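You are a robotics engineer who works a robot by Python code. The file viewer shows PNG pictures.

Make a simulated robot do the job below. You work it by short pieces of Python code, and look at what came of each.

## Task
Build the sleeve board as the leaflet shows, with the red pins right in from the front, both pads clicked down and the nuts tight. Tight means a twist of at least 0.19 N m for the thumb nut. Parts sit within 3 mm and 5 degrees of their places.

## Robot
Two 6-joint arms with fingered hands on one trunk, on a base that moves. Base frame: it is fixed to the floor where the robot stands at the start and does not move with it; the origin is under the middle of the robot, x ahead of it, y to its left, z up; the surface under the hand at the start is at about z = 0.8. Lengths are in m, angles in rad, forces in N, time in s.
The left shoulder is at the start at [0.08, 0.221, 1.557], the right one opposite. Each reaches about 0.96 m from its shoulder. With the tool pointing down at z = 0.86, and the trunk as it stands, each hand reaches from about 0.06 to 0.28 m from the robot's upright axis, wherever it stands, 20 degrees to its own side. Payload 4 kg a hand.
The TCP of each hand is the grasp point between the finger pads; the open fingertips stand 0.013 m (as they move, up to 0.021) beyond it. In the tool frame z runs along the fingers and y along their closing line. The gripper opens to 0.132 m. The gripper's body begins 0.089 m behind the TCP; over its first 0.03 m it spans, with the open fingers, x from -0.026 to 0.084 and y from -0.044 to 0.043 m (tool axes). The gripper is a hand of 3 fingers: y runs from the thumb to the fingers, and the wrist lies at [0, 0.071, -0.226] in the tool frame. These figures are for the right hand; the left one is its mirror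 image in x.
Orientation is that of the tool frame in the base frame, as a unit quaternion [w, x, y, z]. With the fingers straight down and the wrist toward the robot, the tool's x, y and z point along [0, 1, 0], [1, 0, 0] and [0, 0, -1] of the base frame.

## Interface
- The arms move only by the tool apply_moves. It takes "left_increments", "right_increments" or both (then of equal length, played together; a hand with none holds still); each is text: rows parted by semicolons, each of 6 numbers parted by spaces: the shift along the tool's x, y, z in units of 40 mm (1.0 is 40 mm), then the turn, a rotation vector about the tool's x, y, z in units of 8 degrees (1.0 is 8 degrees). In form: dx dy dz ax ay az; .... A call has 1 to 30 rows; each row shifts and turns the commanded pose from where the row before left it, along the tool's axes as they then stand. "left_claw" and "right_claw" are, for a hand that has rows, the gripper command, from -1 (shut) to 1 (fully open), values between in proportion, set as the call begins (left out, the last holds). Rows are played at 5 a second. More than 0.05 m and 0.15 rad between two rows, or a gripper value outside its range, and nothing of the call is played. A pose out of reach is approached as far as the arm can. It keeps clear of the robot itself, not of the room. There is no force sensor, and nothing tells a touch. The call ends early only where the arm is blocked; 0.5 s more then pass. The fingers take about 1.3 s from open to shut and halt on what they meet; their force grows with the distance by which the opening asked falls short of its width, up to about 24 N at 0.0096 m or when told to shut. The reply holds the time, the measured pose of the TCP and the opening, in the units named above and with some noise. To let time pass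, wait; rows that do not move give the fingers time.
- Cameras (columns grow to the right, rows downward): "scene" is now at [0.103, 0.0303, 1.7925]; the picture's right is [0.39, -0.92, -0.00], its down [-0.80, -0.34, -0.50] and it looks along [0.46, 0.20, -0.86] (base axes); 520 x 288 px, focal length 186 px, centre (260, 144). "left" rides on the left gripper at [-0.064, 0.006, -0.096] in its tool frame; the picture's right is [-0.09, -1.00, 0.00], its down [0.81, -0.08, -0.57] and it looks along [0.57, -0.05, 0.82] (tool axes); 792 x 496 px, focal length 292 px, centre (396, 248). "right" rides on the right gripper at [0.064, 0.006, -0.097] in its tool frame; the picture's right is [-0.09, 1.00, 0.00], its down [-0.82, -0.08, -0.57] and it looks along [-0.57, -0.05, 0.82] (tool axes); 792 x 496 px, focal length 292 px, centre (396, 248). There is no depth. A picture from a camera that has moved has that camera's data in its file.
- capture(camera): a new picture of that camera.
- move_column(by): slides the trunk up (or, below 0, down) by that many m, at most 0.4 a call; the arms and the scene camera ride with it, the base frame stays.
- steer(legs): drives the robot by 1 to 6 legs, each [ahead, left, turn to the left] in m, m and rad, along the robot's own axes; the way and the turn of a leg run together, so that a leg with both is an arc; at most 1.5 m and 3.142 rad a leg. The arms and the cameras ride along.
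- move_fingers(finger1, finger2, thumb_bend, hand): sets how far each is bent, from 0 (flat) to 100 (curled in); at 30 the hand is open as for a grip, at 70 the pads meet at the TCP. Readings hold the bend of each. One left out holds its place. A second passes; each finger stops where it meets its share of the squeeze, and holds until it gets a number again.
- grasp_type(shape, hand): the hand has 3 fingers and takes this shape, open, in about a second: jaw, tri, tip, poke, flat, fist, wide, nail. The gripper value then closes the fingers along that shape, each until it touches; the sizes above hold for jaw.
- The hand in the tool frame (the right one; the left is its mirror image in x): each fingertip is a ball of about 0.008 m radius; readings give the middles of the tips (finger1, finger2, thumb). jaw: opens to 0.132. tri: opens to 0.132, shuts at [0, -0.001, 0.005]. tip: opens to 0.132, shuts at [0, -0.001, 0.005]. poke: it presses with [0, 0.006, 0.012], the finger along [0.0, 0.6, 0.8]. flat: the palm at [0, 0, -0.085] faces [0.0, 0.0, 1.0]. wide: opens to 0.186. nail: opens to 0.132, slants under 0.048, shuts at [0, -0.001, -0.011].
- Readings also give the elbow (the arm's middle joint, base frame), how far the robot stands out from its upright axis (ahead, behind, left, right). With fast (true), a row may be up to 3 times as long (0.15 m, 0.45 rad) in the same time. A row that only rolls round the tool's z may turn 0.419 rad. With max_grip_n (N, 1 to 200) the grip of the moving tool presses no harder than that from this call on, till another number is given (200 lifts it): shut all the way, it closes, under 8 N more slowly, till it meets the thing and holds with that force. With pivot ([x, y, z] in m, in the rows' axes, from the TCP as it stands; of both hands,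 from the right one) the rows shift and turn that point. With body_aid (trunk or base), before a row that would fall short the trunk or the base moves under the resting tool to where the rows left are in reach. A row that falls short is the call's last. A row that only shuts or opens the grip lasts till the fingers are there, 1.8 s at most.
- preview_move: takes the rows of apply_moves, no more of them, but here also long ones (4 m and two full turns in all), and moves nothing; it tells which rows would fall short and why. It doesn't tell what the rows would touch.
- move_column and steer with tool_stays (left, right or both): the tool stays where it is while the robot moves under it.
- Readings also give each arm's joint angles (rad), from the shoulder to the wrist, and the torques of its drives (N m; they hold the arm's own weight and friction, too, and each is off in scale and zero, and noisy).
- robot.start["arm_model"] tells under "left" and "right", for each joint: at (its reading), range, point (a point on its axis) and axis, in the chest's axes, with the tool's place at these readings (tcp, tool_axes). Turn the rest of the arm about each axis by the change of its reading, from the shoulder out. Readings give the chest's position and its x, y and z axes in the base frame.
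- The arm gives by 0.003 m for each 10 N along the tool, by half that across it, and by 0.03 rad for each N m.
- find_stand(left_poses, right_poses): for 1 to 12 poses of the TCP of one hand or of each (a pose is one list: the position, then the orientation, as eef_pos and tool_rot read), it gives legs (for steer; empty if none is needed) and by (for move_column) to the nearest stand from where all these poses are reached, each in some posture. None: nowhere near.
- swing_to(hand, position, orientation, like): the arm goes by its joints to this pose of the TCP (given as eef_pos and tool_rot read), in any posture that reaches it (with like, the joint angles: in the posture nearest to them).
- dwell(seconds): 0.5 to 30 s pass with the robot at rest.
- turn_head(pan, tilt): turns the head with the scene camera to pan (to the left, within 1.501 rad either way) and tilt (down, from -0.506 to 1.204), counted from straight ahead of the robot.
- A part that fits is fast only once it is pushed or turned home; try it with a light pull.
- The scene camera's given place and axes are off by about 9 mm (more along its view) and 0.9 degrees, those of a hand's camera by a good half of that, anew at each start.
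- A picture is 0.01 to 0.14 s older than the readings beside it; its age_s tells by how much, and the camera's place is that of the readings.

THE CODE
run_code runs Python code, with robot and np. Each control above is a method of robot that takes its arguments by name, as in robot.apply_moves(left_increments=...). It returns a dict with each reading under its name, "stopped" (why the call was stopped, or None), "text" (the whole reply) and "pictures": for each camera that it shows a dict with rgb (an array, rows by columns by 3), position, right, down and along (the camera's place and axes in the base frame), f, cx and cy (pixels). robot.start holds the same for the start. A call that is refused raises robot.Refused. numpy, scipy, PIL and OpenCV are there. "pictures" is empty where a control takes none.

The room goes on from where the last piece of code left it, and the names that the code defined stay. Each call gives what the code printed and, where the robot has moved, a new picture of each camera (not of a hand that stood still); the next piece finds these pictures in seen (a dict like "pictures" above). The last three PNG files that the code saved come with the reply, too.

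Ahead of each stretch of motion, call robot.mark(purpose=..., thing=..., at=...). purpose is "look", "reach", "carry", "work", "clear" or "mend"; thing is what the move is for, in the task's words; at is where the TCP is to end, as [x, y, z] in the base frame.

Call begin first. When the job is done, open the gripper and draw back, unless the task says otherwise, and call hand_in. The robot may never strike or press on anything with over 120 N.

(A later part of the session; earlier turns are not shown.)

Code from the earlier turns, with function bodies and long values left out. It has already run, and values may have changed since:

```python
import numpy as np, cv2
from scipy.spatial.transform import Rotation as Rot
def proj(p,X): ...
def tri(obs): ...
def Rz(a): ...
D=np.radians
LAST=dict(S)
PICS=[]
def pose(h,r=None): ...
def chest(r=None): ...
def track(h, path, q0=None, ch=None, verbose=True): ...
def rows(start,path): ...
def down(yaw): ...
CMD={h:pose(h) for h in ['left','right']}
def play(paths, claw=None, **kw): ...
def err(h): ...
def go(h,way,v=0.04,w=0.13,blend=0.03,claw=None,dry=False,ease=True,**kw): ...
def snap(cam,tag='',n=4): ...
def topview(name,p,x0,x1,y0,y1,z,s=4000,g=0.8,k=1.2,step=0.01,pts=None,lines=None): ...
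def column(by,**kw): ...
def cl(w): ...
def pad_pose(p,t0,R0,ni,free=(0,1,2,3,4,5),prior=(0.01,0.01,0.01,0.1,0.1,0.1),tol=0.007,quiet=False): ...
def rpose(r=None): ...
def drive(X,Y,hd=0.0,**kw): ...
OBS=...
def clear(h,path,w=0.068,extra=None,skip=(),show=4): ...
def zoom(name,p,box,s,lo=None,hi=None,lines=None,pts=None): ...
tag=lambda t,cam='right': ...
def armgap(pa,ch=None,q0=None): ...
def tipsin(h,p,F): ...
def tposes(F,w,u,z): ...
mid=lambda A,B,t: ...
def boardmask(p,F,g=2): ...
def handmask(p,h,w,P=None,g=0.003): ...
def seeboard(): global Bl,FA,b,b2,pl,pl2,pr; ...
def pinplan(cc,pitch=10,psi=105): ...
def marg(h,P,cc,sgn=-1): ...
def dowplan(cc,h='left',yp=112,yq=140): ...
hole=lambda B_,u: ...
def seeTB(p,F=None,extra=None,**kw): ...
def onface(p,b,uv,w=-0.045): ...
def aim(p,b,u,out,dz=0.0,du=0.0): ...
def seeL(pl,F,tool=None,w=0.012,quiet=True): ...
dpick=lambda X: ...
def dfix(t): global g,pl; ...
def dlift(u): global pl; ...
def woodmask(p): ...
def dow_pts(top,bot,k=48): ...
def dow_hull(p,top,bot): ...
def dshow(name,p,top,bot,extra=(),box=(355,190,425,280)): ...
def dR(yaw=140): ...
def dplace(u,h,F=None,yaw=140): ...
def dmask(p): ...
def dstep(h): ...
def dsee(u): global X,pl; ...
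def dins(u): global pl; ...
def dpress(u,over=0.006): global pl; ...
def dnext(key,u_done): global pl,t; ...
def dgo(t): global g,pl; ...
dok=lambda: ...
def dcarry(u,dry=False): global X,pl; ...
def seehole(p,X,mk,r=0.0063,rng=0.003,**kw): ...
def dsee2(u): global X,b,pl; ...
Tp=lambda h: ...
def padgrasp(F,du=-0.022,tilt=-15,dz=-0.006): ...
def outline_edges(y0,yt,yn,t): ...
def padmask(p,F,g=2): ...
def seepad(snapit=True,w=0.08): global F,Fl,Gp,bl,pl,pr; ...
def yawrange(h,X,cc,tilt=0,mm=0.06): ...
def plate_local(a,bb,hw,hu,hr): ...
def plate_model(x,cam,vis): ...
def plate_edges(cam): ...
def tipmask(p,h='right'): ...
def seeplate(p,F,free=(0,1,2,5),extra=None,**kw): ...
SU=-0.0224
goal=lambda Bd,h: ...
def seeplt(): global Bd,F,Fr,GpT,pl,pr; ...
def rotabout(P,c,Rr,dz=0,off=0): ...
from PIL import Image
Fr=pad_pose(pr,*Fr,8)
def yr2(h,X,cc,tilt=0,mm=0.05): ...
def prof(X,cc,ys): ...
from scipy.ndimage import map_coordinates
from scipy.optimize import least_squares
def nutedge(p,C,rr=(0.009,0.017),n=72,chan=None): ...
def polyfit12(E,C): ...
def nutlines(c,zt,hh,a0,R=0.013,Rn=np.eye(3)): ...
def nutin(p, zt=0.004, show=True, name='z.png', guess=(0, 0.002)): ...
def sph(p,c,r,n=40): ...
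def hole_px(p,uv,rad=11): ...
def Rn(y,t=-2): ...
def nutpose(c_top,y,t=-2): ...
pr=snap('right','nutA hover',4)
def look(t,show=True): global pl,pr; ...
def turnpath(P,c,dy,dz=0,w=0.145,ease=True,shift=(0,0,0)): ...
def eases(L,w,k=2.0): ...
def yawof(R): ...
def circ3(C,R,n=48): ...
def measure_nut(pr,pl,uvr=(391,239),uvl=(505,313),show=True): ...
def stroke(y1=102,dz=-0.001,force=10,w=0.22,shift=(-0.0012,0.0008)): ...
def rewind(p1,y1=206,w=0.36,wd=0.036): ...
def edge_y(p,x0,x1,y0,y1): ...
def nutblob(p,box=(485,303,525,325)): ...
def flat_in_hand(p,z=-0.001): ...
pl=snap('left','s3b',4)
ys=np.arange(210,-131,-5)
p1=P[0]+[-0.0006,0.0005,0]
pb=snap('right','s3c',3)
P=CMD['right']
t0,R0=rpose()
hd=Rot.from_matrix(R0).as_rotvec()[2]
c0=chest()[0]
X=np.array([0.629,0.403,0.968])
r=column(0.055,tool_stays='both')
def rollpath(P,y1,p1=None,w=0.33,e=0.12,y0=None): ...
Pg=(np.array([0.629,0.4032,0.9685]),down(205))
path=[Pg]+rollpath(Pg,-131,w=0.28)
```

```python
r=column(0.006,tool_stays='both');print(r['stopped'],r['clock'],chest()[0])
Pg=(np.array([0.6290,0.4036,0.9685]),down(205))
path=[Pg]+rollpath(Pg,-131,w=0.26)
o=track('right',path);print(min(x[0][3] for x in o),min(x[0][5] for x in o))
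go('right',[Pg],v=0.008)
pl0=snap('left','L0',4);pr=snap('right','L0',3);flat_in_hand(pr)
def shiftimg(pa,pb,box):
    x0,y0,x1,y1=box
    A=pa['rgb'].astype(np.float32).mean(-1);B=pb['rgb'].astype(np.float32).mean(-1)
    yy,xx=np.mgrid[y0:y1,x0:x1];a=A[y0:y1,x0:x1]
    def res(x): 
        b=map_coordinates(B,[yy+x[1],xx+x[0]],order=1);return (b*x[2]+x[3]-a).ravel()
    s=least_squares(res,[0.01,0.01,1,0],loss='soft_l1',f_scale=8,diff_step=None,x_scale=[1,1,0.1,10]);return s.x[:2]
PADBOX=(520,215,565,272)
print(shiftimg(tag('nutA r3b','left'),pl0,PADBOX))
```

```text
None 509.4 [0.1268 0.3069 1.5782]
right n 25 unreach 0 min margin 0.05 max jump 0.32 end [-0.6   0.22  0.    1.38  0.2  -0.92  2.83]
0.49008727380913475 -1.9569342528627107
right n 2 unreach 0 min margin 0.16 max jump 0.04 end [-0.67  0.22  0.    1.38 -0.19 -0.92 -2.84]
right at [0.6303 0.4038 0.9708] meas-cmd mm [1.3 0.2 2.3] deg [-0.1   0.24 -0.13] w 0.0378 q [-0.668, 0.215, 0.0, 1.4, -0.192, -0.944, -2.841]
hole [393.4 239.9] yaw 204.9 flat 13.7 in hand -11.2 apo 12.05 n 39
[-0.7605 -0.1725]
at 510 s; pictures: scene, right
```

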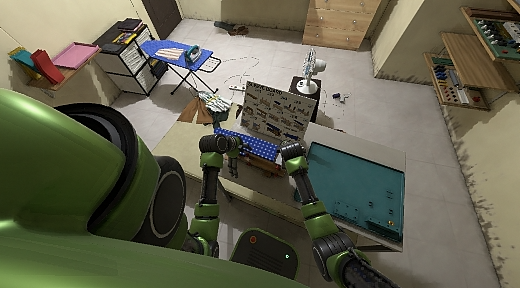

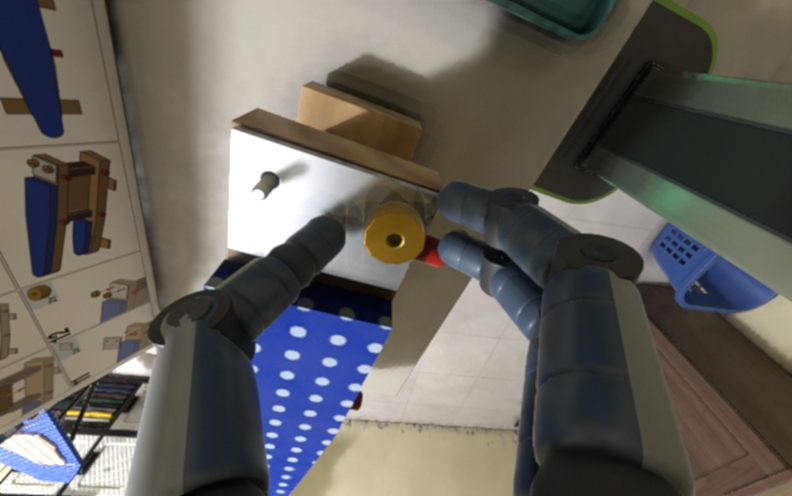

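```python
def status(t,ref=None):
    global pr,pl
    pr=snap('right',t,2);pl=snap('left',t,3)
    p,R=pose('right');print(t,'clock',LAST['clock'],'meas-cmd',((p-CMD['right'][0])*1e3).round(1),'z %.4f'%p[2],'w',LAST['right_grip_width'],'tq',LAST['right_joint torques'],'J6',LAST['right_joint angles'][5],'board px',shiftimg(ref or pl0,pl,PADBOX).round(2))
    try: flat_in_hand(pr)
    except Exception as e: print('no fit',e)
P=CMD['right'];p1=P[0]+[-0.0006,0,-0.0004]
def rolls(p,y0,y1,w):
    n=int(np.ceil(abs(D(y1-y0))/w));return [(p,down(y0+(y1-y0)*(i+1)/n)) for i in range(n)]
play({'right':[P,(p1,down(198))]+rolls(p1,198,95,0.26)},{'right':-1},max_grip_n=12);status('L1a')
zoom('z.png',pl,(440,200,620,380),5)
```

```text
L1a clock 513.5 meas-cmd [ 0.2 -2.4  2.5] z 0.9706 w 0.017 tq [1.84, 26.49, -0.03, 9.66, -0.22, 0.22, 0.33] J6 -1.859 board px [0.   0.08]
hole [395.5 241.9] yaw 94.7 flat 29.6 in hand -5.1 apo 12.47 n 33
at 514 s; pictures: scene, right, z.png
```

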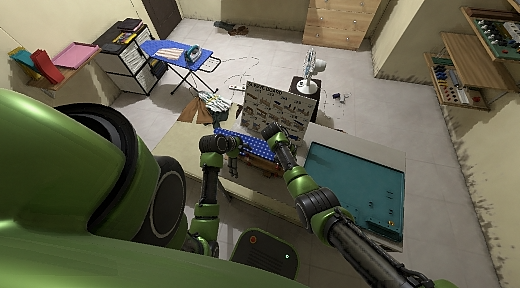

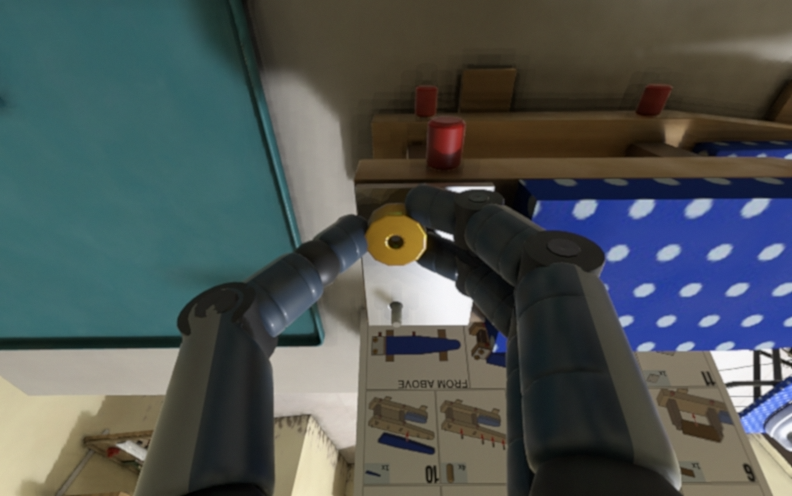

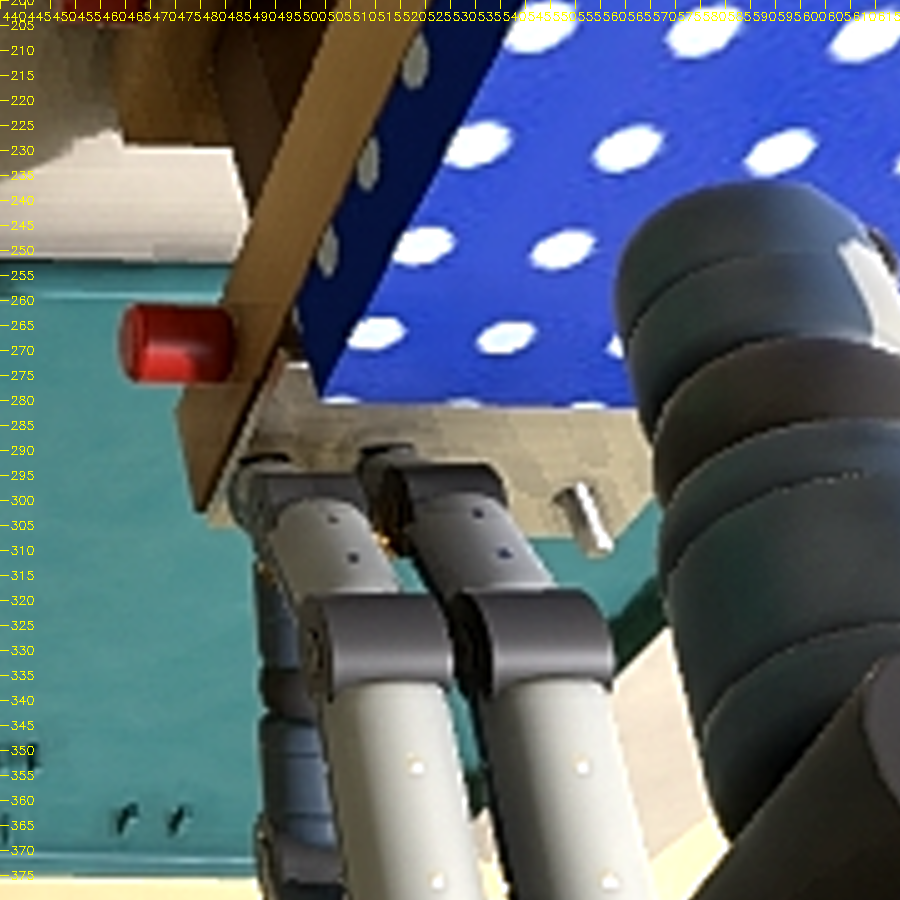

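```python
PADBOX=(505,215,555,276)
print(shiftimg(pl0,pl,PADBOX))
play({'right':rolls(p1,95,-15,0.24)});status('L1b')
zoom('z.png',pl,(440,200,620,380),5)
```

```text
[0.0059 0.0524]
L1b clock 515.7 meas-cmd [1.1 0.8 1. ] z 0.9691 w 0.016 tq [3.09, 26.37, 0.01, 9.29, 0.1, 0.0, 0.4] J6 -1.873 board px [ 1.33 -0.03]
hole [396.7 239.5] yaw 344.8 flat 14.4 in hand -0.3 apo 11.76 n 39
at 516 s; pictures: scene, right, z.png
```

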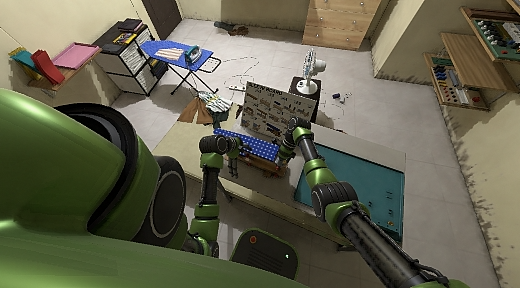

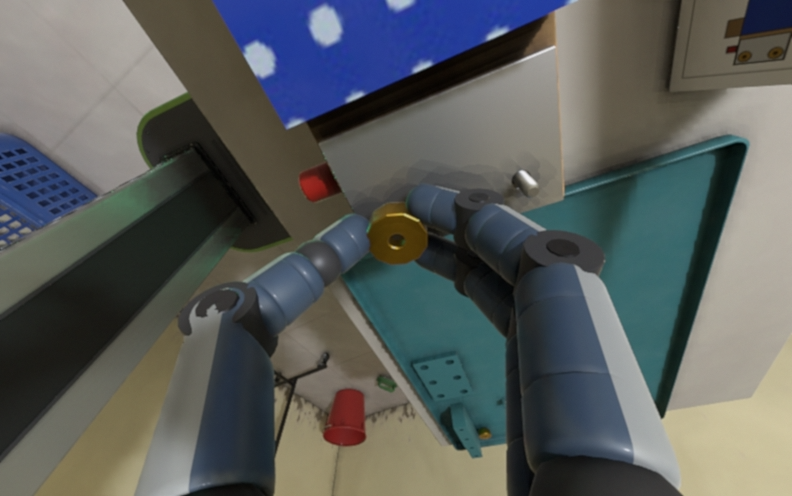

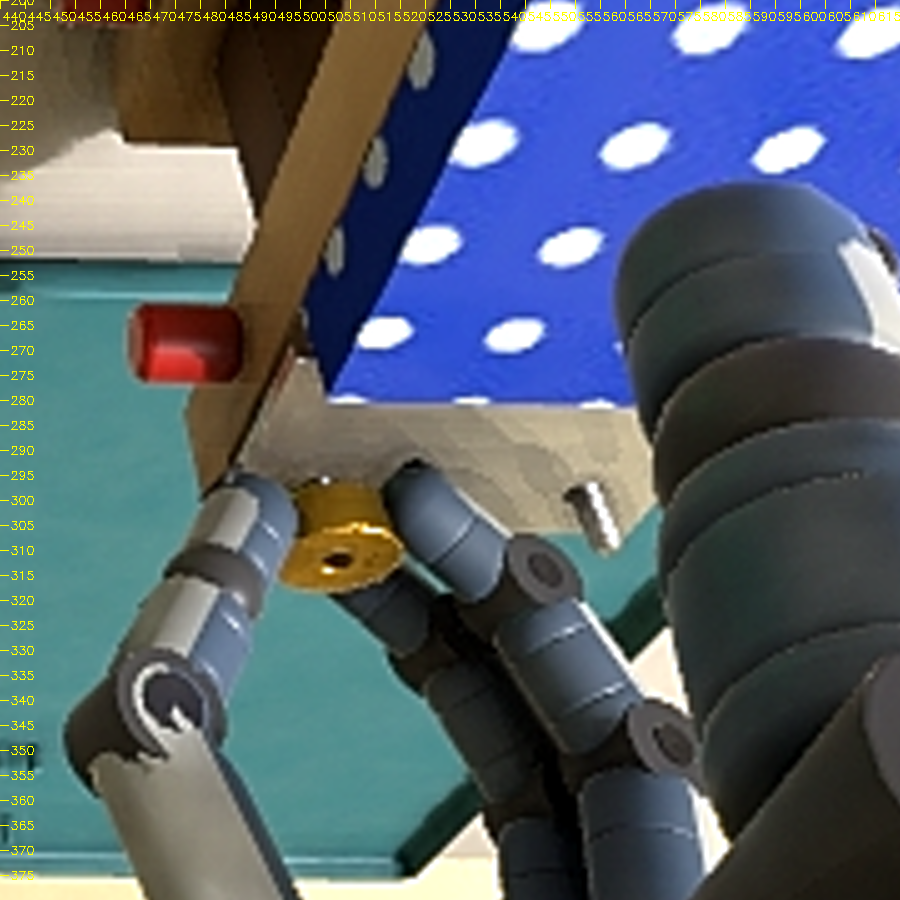

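```python
play({'right':rolls(p1,-15,-124,0.26)+[(p1,down(-131))]});status('L1c')
def back_to(p2,y0=-131,y1=205,w=0.34,wd=0.036):
    P=CMD['right'];pm=P[0]+[0,0,0.0008]
    path=[P,(pm,down(y0+7))]+rolls(pm,y0+7,y1-7,w)+[(np.array(p2),down(y1))]
    play({'right':path},{'right':cl(wd)})
back_to([0.6288,0.4036,0.9680]);status('R1')
def gap(show=False):
    h=hole_px(pl,(505.5,311),rad=6);h=hole_px(pl,h,rad=5);s=shiftimg(pl0,pl,PADBOX)
    x=int(round(h[0]));y=int(round(h[1]));e=edge_y(pl,x-6,x+4,y+3,y+11).mean()
    print('left hole',h.round(2),'far edge %.2f'%e,'rel. board %.2f'%(e-s[1]),'board',s.round(2))
    if show: zoom('z.png',pl,(475,280,570,330),14)
gap(True)
pl_=pl;pl=pl0;gap();pl=pl_
```

```text
L1c clock 518.2 meas-cmd [0.8 0.  1.4] z 0.9695 w 0.0156 tq [2.85, 16.61, -0.27, 10.45, -0.2, 0.22, 0.24] J6 -0.927 board px [-1.17  0.99]
hole [395.  240.2] yaw 229.1 flat 19.9 in hand 0.7 apo 12.00 n 34
R1 clock 523.6 meas-cmd [ 2.2 -0.5  2.5] z 0.9705 w 0.0367 tq [2.33, 17.1, -0.1, 10.97, -0.22, 0.67, 0.27] J6 -0.929 board px [-0.41  0.31]
hole [394.1 239.1] yaw 205.0 flat 19.4 in hand -5.6 apo 12.03 n 39
left hole [505.04 312.19] far edge 318.10 rel. board 317.79 board [-0.41  0.31]
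left hole [505.6  312.71] far edge 318.69 rel. board 318.69 board [0. 0.]
at 524 s; pictures: scene, right, z.png
```

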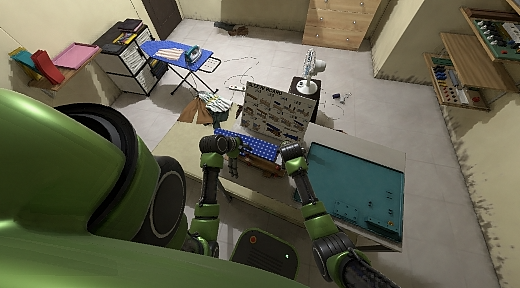

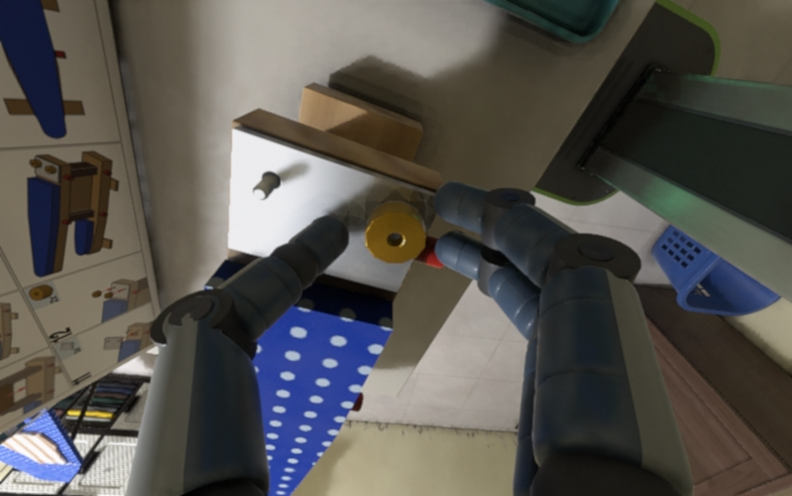

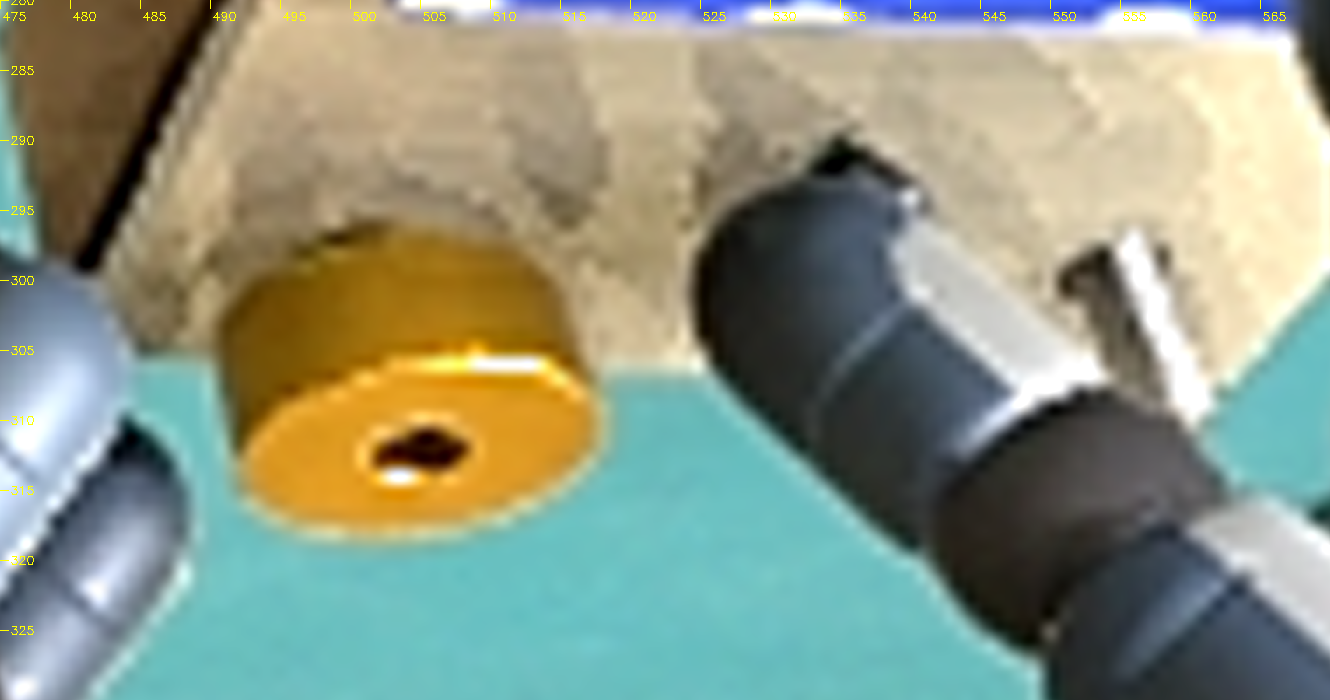

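```python
def work(y0=205,y1=-131,w=0.28,force=12,d=(-0.0006,0,-0.0004)):
    P=CMD['right'];p1=P[0]+d
    path=[P,(p1,down(y0-7))]+rolls(p1,y0-7,y1+7,w)+[(p1,down(y1))]
    r=play({'right':path},{'right':-1},max_grip_n=force);assert not r['stopped']
base=np.array([0.6285,0.4036])
for k,z in enumerate((0.9674,0.9668,0.9666)):
    work();status('A%d'%k)
    back_to([*base,z],w=0.36);status('R');gap(k==2)
```

```text
A0 clock 529.8 meas-cmd [ 0.9 -0.2  3. ] z 0.9706 w 0.0177 tq [1.97, 14.98, 0.05, 10.62, -0.27, 0.32, 0.34] J6 -0.922 board px [-1.17  0.6 ]
hole [395.1 238.9] yaw 229.0 flat 7.2 in hand -11.8 apo 12.10 n 34
R clock 535.0 meas-cmd [ 0.3 -1.   1.7] z 0.9691 w 0.0365 tq [2.47, 16.98, 0.16, 10.86, -0.21, 0.72, 0.25] J6 -0.923 board px [ 0.45 -0.  ]
hole [389.4 239.1] yaw 205.0 flat 12.6 in hand -12.4 apo 11.94 n 39
left hole [506.51 311.1 ] far edge 316.93 rel. board 316.93 board [ 0.45 -0.  ]
A1 clock 540.8 meas-cmd [ 0.6 -0.8  1.6] z 0.9686 w 0.0 tq [1.51, 17.95, 0.1, 10.94, -0.07, 0.59, 0.32] J6 -0.925 board px [ 4.87 -0.38]
numpy/_core/fromnumeric.py:3860: RuntimeWarning: Mean of empty slice.
  return _methods._mean(a, axis=axis, dtype=dtype,
numpy/_core/_methods.py:144: RuntimeWarning: invalid value encountered in scalar divide
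  ret = ret.dtype.type(ret / rcount)
hole [393.2 236.2] yaw 229.0 flat 0.0 in hand 11.0 apo 12.70 n 0
R clock 546.1 meas-cmd [ 0.1 -0.6  2.4] z 0.9692 w 0.0355 tq [2.44, 16.88, -0.14, 11.12, -0.2, 0.69, 0.28] J6 -0.923 board px [-7.17 -0.87]
hole [398.4 234. ] yaw 204.9 flat 7.4 in hand 12.5 apo 12.35 n 1
left hole [506.24 304.61] far edge nan rel. board nan board [-7.17 -0.87]
A2 clock 552.7 meas-cmd [ 0.5 -0.5  2.4] z 0.9688 w 0.0 tq [1.48, 17.14, -0.16, 10.94, -0.06, 0.64, 0.31] J6 -0.922 board px [-7.43 -0.92]
hole [396.6 237.7] yaw 229.3 flat 0.0 in hand 10.7 apo 12.70 n 0
R clock 557.9 meas-cmd [ 1.4 -0.5  2.3] z 0.9689 w 0.0351 tq [1.86, 18.3, -0.15, 10.98, -0.28, 0.61, 0.36] J6 -0.922 board px [-1.77 -0.71]
hole [399.6 233.5] yaw 205.0 flat 7.2 in hand 12.2 apo 11.77 n 1
numpy/_core/fromnumeric.py:86: RuntimeWarning: invalid value encountered in reduce
  return ufunc.reduce(obj, axis, dtype, out, **passkwargs)
left hole [506.78 304.36] far edge nan rel. board nan board [-1.77 -0.71]
at 558 s; pictures: scene, z.png
```

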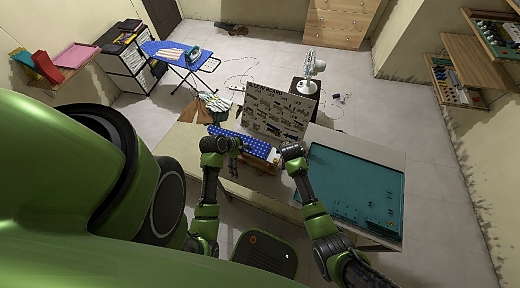

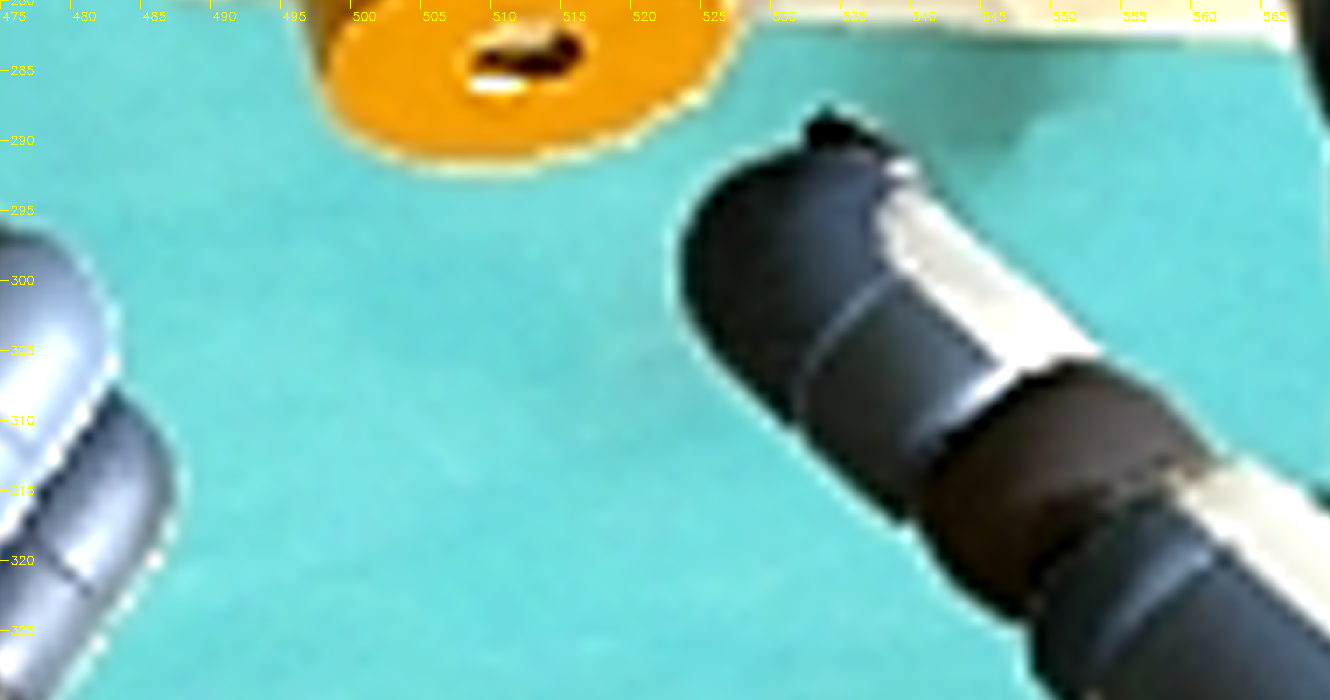

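```python
ps=snap('scene','m0',4); pr=snap('right','m0',4); pl=snap('left','m0',4)
Image.fromarray(np.uint8(np.clip(ps['rgb'][80:220,160:360],0,255))).resize((1400,980),Image.LANCZOS).save('s.png')
Image.fromarray(np.uint8(np.clip(pr['rgb'],0,255))).resize((1584,992),Image.LANCZOS).save('r.png')
Image.fromarray(np.uint8(np.clip(pl['rgb'],0,255))).resize((1584,992),Image.LANCZOS).save('l.png')
```

```text
at 558 s; pictures: s.png, r.png, l.png
```

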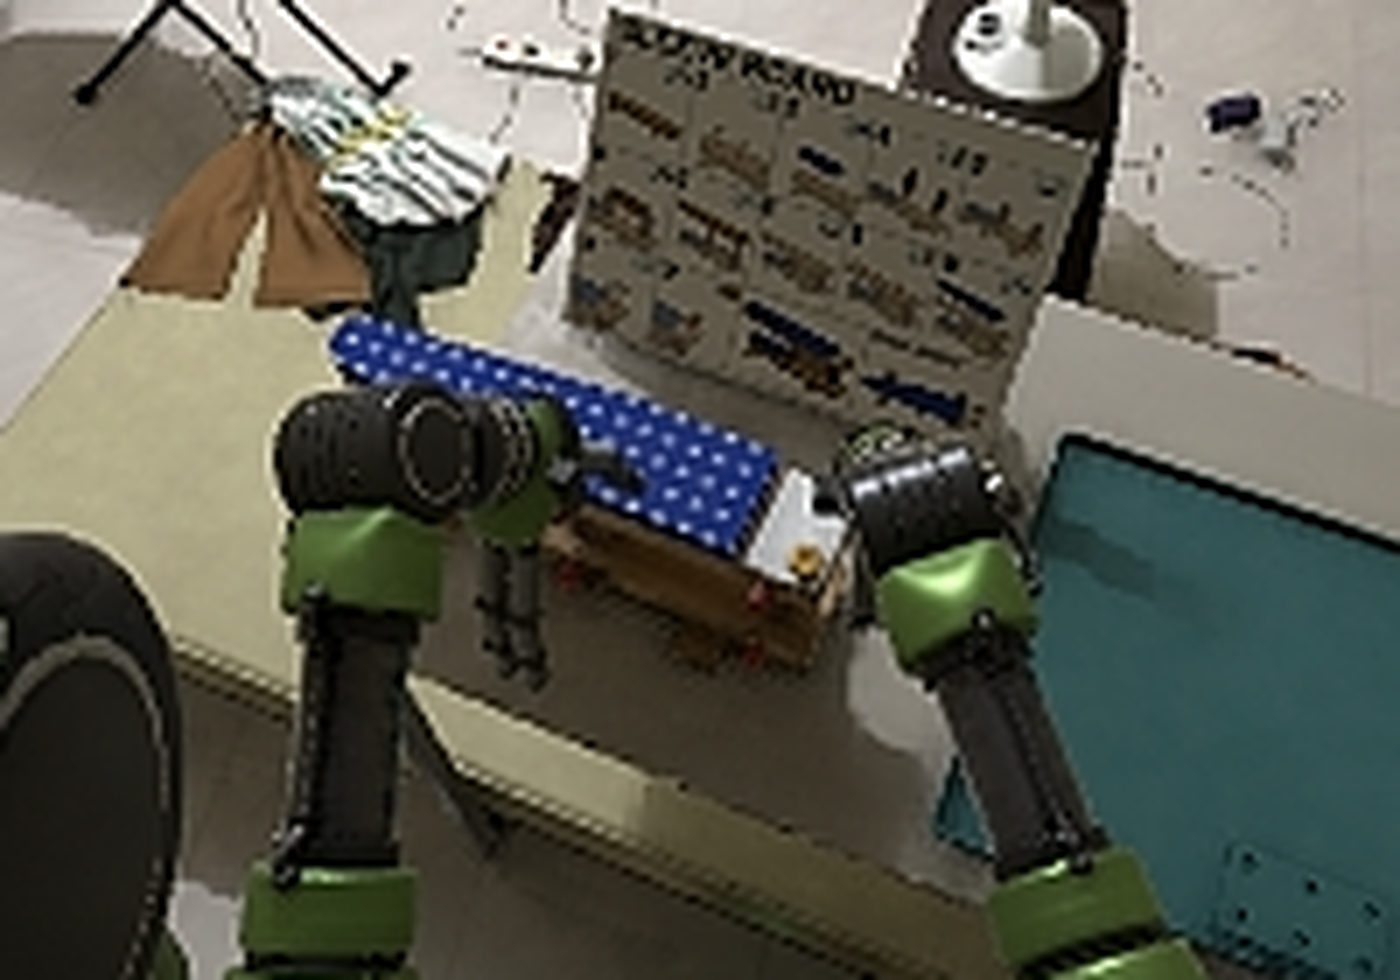

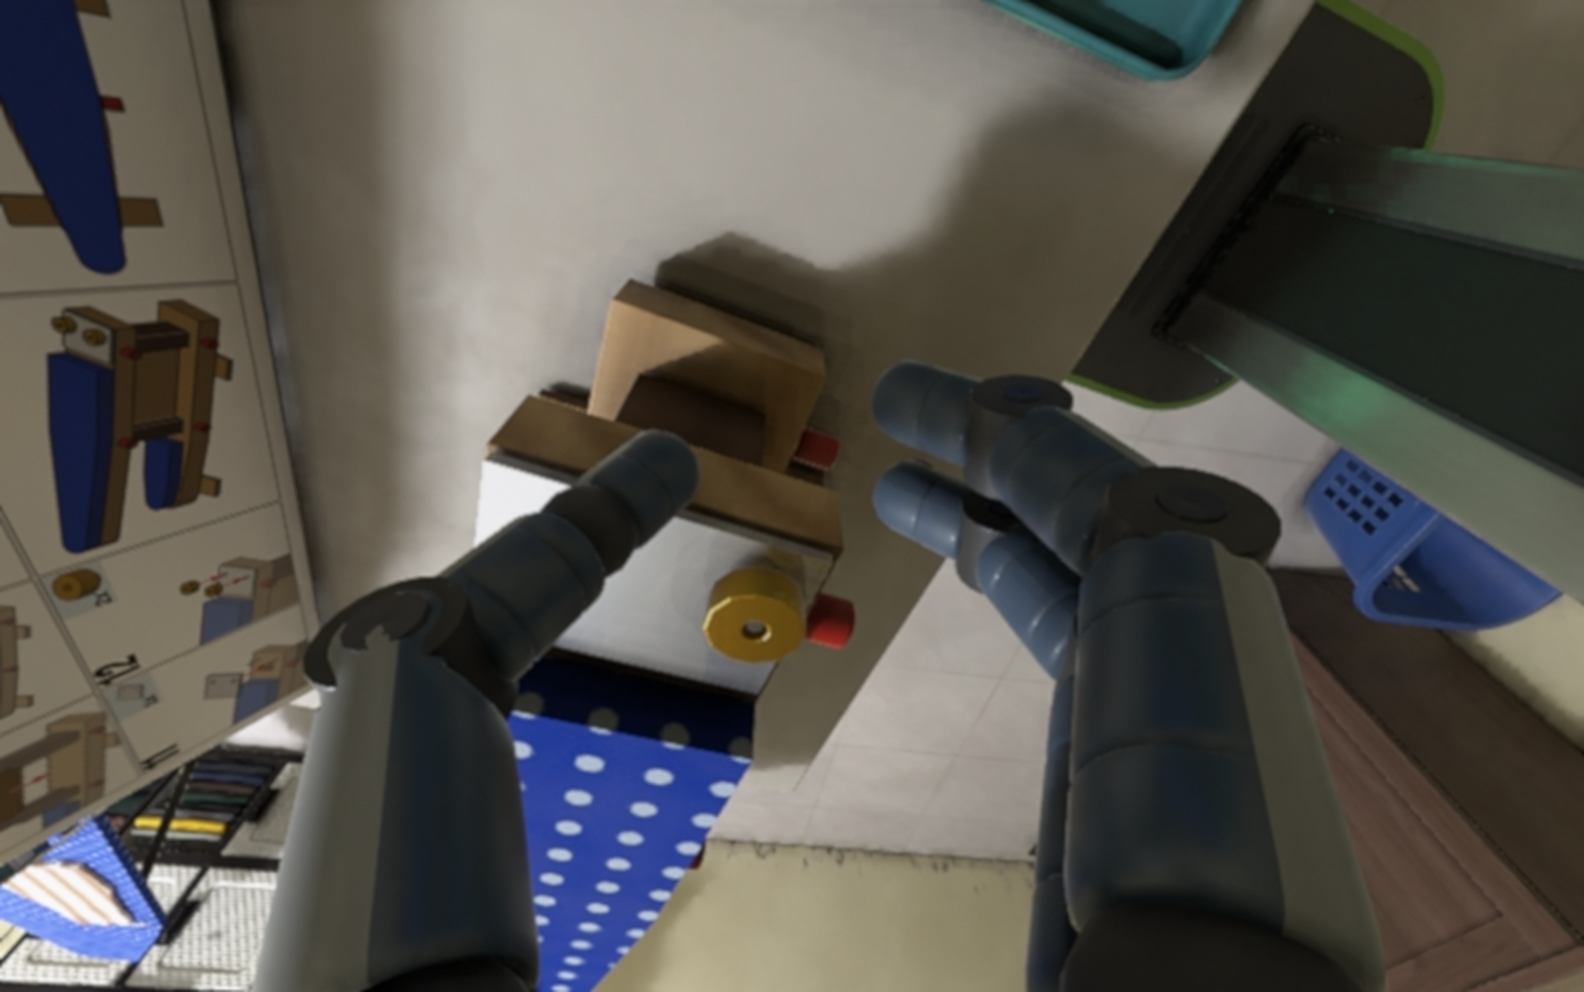

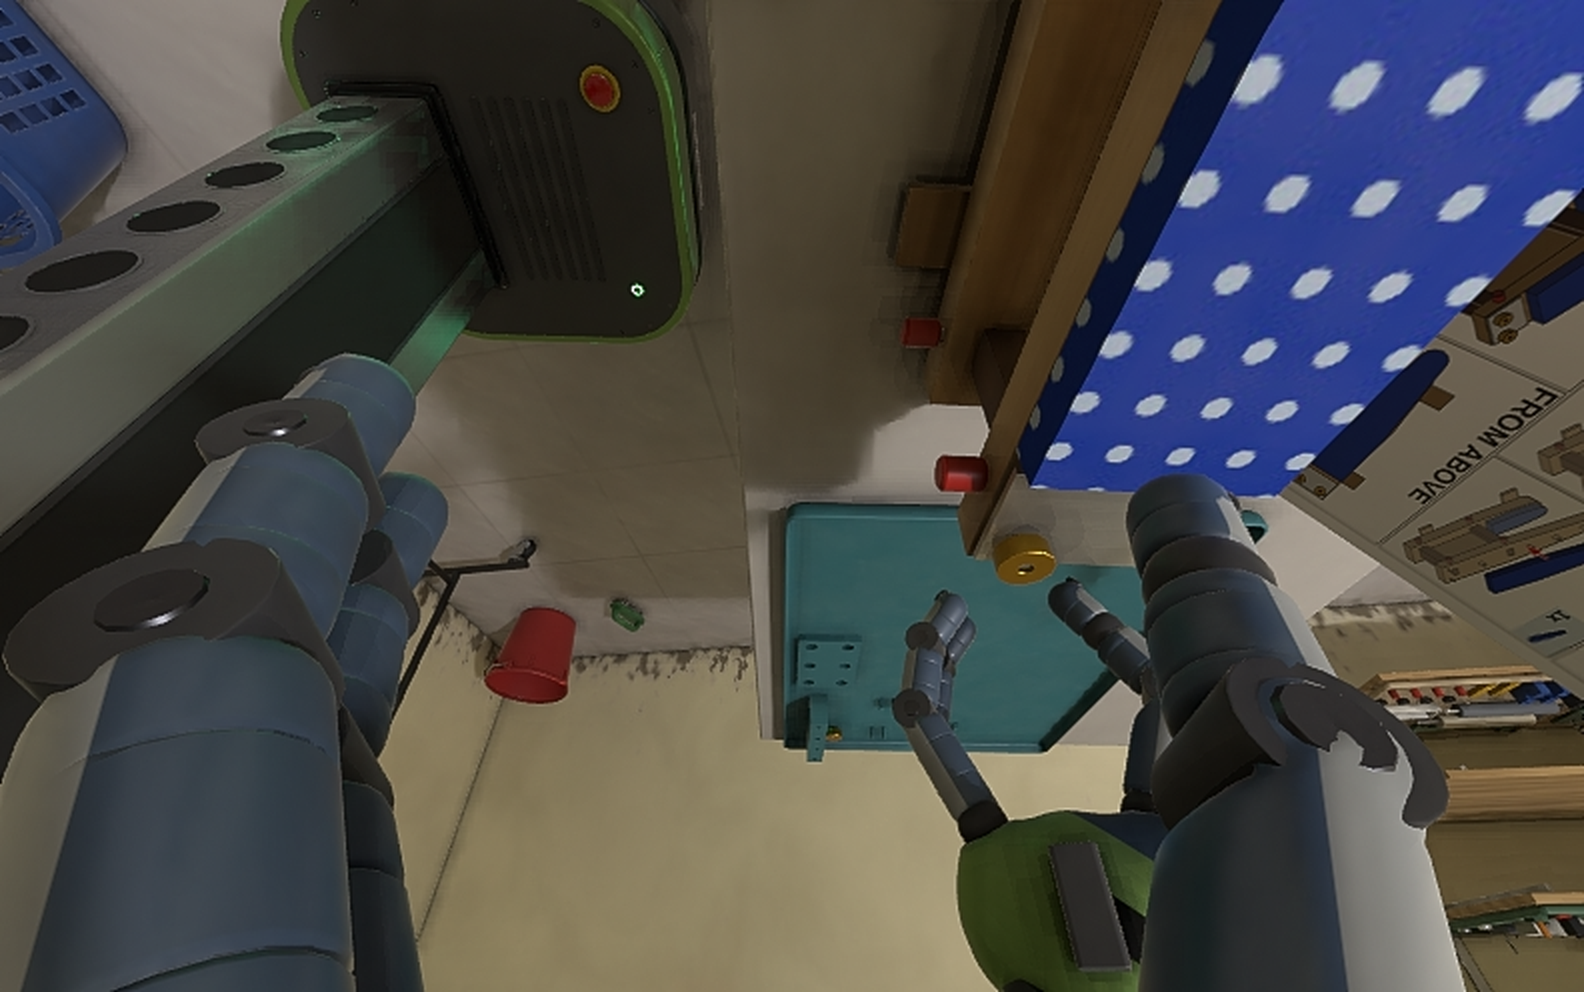

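```python
print([(i,p['tag'],p['cam']) for i,p in enumerate(PICS)][-18:])
seq=[p for p in PICS[-18:] if p['cam']=='left' and p['tag'] in('A0','A1','A2','R')]
seqr=[p for p in PICS[-18:] if p['cam']=='right' and p['tag'] in('A0','A1','A2','R')]
def mont(name,ps_,box,s,cols=3):
    x0,y0,x1,y1=box;ims=[cv2.resize(np.uint8(np.clip(p['rgb'][y0:y1,x0:x1]*1.3,0,255)),None,fx=s,fy=s,interpolation=cv2.INTER_CUBIC) for p in ps_]
    for im,p in zip(ims,ps_): cv2.putText(im,p['tag'],(5,20),0,0.7,(255,255,0),2)
    while len(ims)%cols: ims.append(ims[0]*0)
    Image.fromarray(np.vstack([np.hstack(ims[i:i+cols]) for i in range(0,len(ims),cols)])).save(name)
mont('z.png',seq,(440,200,600,360),3);mont('z2.png',seqr,(220,100,540,400),1.6)
print(OBS['table'],OBS['f2'],OBS['f1'])
```

```text
[(337, 'L1c', 'left'), (338, 'R1', 'right'), (339, 'R1', 'left'), (340, 'A0', 'right'), (341, 'A0', 'left'), (342, 'R', 'right'), (343, 'R', 'left'), (344, 'A1', 'right'), (345, 'A1', 'left'), (346, 'R', 'right'), (347, 'R', 'left'), (348, 'A2', 'right'), (349, 'A2', 'left'), (350, 'R', 'right'), (351, 'R', 'left'), (352, 'm0', 'scene'), (353, 'm0', 'right'), (354, 'm0', 'left')]
((array([0., 0., 0.]), array([[1., 0., 0.],
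       [0., 1., 0.],
       [0., 0., 1.]])), (0.503, -0.28, 0.74), (1.2, 0.76, 0.8)) ((array([0.6569, 0.4245, 0.8397]), array([[ 0.9999, -0.0109,  0.    ],
       [ 0.0109,  0.9999,  0.    ],
       [ 0.    ,  0.    ,  1.    ]])), (-0.075, 0.29, -0.04), (0.075, 0.33, -0.03)) ((array([0.6569, 0.4245, 0.8397]), array([[ 0.9999, -0.0109,  0.    ],
       [ 0.0109,  0.9999,  0.    ],
       [ 0.    ,  0.    ,  1.    ]])), (-0.075, 0.03, -0.04), (0.075, 0.07, -0.03))
at 558 s; pictures: z.png, z2.png
```

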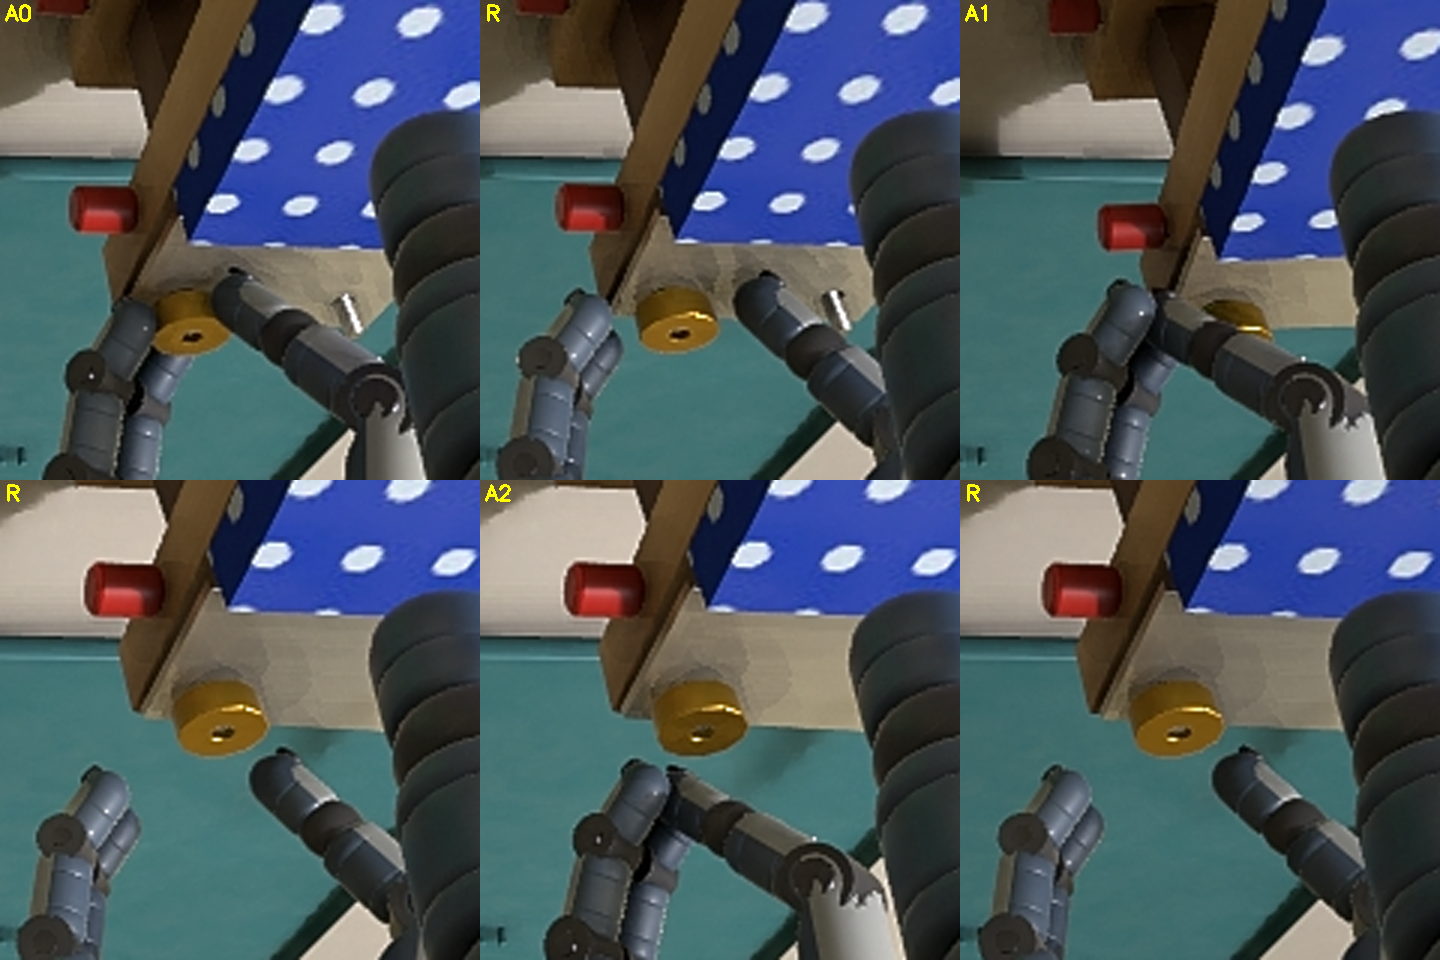

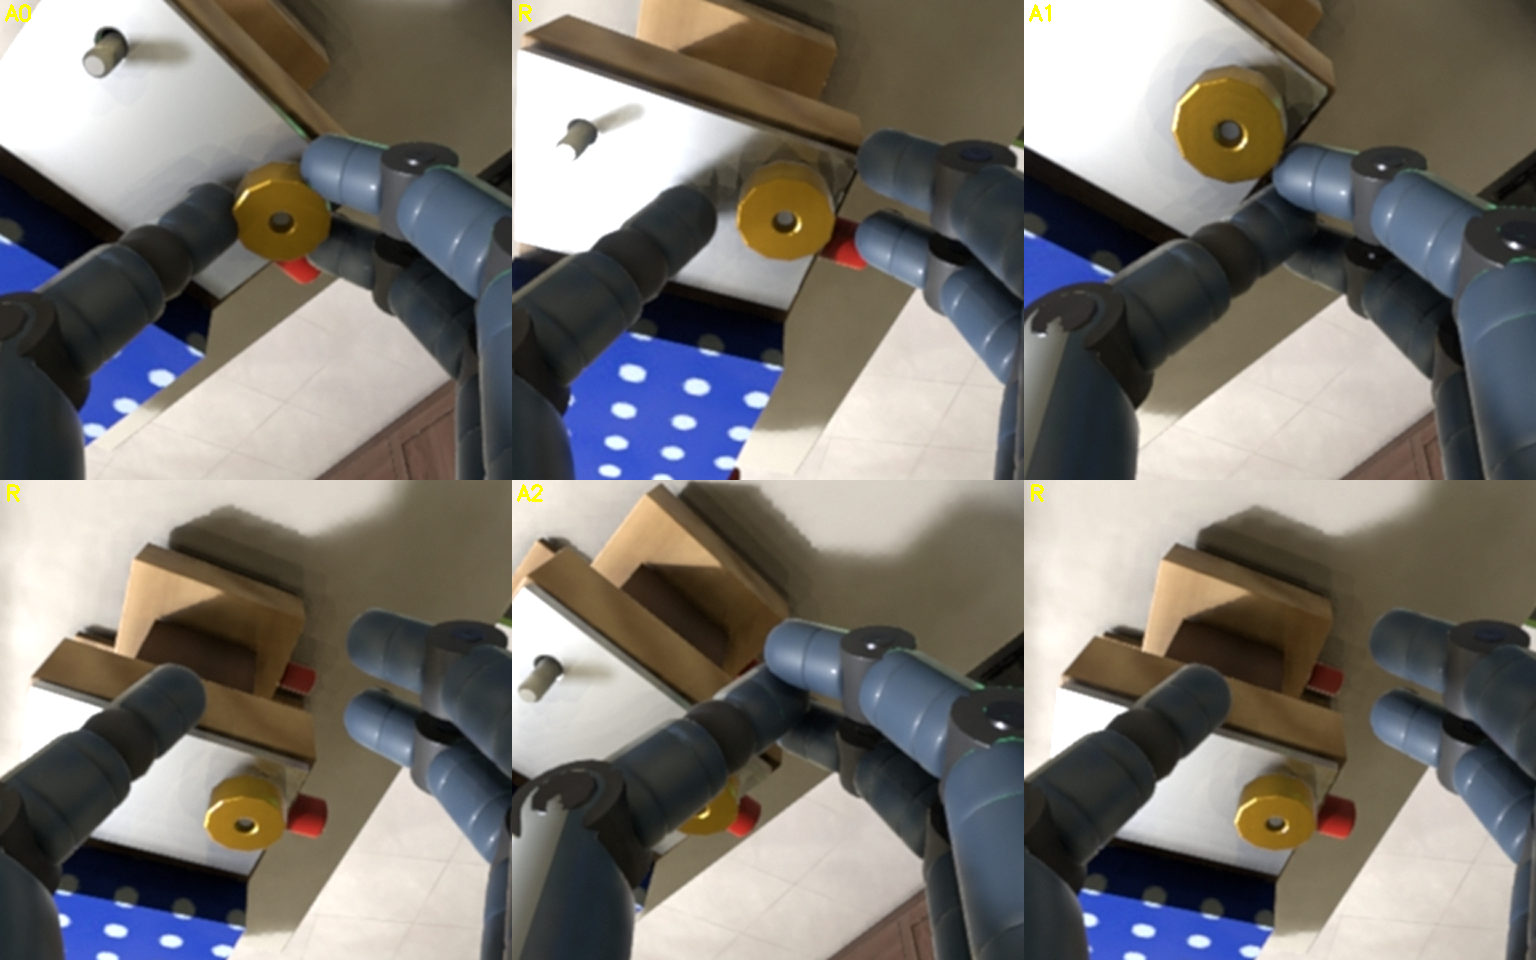

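```python
Xn,e=tri([(pr,377.3,314.7),(pl,512.5,283.8)]);print('nut top',Xn,e)
best=[]
for yaw in (-3,-1.5,0,1.5,3):
    R0=Rz(D(yaw));t0=np.r_[Xn[:2],0.9712]+R0@np.array([0.027+0.0007,0.215-SU,0])
    print(yaw,end=' L ');Fl=pad_pose(pl,t0,R0,8)
    print(yaw,end=' R ');Fq=pad_pose(pr,t0,R0,8)
print('before L',end=' ');pad_pose(pl0,*Fr,8)
print([ (i,p['tag']) for i,p in enumerate(PICS) if p['cam']=='scene'])
```

```text
nut top [0.6215 0.4481 0.9688] [array([-0.6,  0.1]), array([-0.3,  0. ])]
-3 L pad n 24 med 0.15 t [0.6537 0.6839 0.9703] rot deg [ 0.09  0.16 -0.9 ]
-3 R pad n 11 med 0.03 t [0.6527 0.6833 0.9715] rot deg [-0.01  0.14 -0.78]
-1.5 L pad n 24 med 0.15 t [0.6537 0.6839 0.9703] rot deg [ 0.09  0.16 -0.89]
-1.5 R pad n 15 med 0.04 t [0.6527 0.6834 0.9715] rot deg [ 0.01  0.13 -0.79]
0 L pad n 24 med 0.14 t [0.6537 0.6839 0.9703] rot deg [ 0.09  0.15 -0.89]
0 R pad n 15 med 0.04 t [0.6527 0.6834 0.9715] rot deg [ 0.01  0.13 -0.79]
1.5 L pad n 21 med 0.14 t [0.6537 0.6839 0.9703] rot deg [ 0.12  0.12 -0.87]
1.5 R pad n 10 med 0.03 t [0.6527 0.6834 0.9715] rot deg [-0.    0.14 -0.78]
3 L pad n 8 med 0.1 t [0.6537 0.6841 0.9701] rot deg [-0.02  0.15 -0.93]
3 R pad n 7 med 2.77 t [0.6319 0.6836 0.9715] rot deg [0.05 3.98 6.38]
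before L pad n 29 med 0.17 t [0.6563 0.6392 0.9707] rot deg [-0.04  0.08  0.27]
[(2, 'start'), (5, 'stand'), (76, 's6'), (106, 'x'), (298, 'n0'), (352, 'm0')]
at 558 s; pictures: none, as the robot has not moved
```

```python
FrN=pad_pose(pr,np.array([0.6527,0.6834,0.9715]),Rz(D(-0.8)),8)
for i,nm in ((5,'z.png'),(76,'z2.png')):
    p=PICS[i];print(p['position'])
    topview(nm,p,0.40,1.05,0.45,1.15,0.80,s=1400,step=0.05,lines=[[[0.575,0.758,0],[0.725,0.758,0],[0.725,0.798,0],[0.575,0.798,0],[0.575,0.758,0]]])
c=[(i,p['tag'],p['cam'],proj(p,[0.65,0.78,0.8]).round(),np.linalg.norm(p['position']-[0.65,0.78,0.8]).round(2)) for i,p in enumerate(PICS) if p['cam']!='scene' and (np.array([0.65,0.78,0.8])-p['position'])@p['along']>0.05 and 20<proj(p,[0.65,0.78,0.8])[0]<770 and 20<proj(p,[0.65,0.78,0.8])[1]<476]
print(sorted(c,key=lambda x:x[-1])[:25])
```

```text
pad n 15 med 0.04 t [0.6527 0.6834 0.9715] rot deg [ 0.01  0.13 -0.79]
[0.2221 0.2446 1.7926]
[0.2218 0.5198 1.7256]
[(33, 'in hole2', 'left', array([342., 123.]), np.float64(0.15)), (34, 'in hole2', 'left', array([337., 122.]), np.float64(0.15)), (32, 'pre hole2', 'left', array([349., 115.]), np.float64(0.16)), (35, 'over dowel', 'left', array([336., 115.]), np.float64(0.16)), (36, 'press', 'left', array([373., 128.]), np.float64(0.16)), (37, 'press', 'left', array([374., 130.]), np.float64(0.16)), (31, 'above hole2', 'left', array([343., 107.]), np.float64(0.2)), (38, 'after dowel', 'left', array([351.,  77.]), np.float64(0.2)), (53, 'pad above', 'left', array([265., 168.]), np.float64(0.2)), (85, 'watch post B', 'left', array([426.,  35.]), np.float64(0.2)), (87, 'post', 'left', array([426.,  35.]), np.float64(0.2)), (89, 'post', 'left', array([424.,  34.]), np.float64(0.2)), (91, 'post', 'left', array([423.,  37.]),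 np.float64(0.2)), (93, 'post', 'left', array([425.,  34.]), np.float64(0.2)), (95, 'post B placed', 'left', array([423.,  34.]), np.float64(0.2)), (66, 'x', 'right', array([417., 317.]), np.float64(0.23)), (68, 'x', 'right', array([420., 318.]), np.float64(0.23)), (64, 'x', 'right', array([416., 308.]), np.float64(0.24)), (70, 'x', 'right', array([418., 316.]), np.float64(0.24)), (72, 'x', 'right', array([417., 315.]), np.float64(0.24)), (62, 'x', 'right', array([417., 297.]), np.float64(0.25)), (141, 'pin going in', 'right', array([119., 236.]), np.float64(0.26)), (230, 'dowel in', 'left', array([407., 145.]), np.float64(0.26)), (237, 'dowel in', 'left', array([356.,  72.]), np.float64(0.26)), (60, 'above dowels', 'right', array([415., 281.]), np.float64(0.27))]
at 558 s; pictures: z.png, z2.png
```

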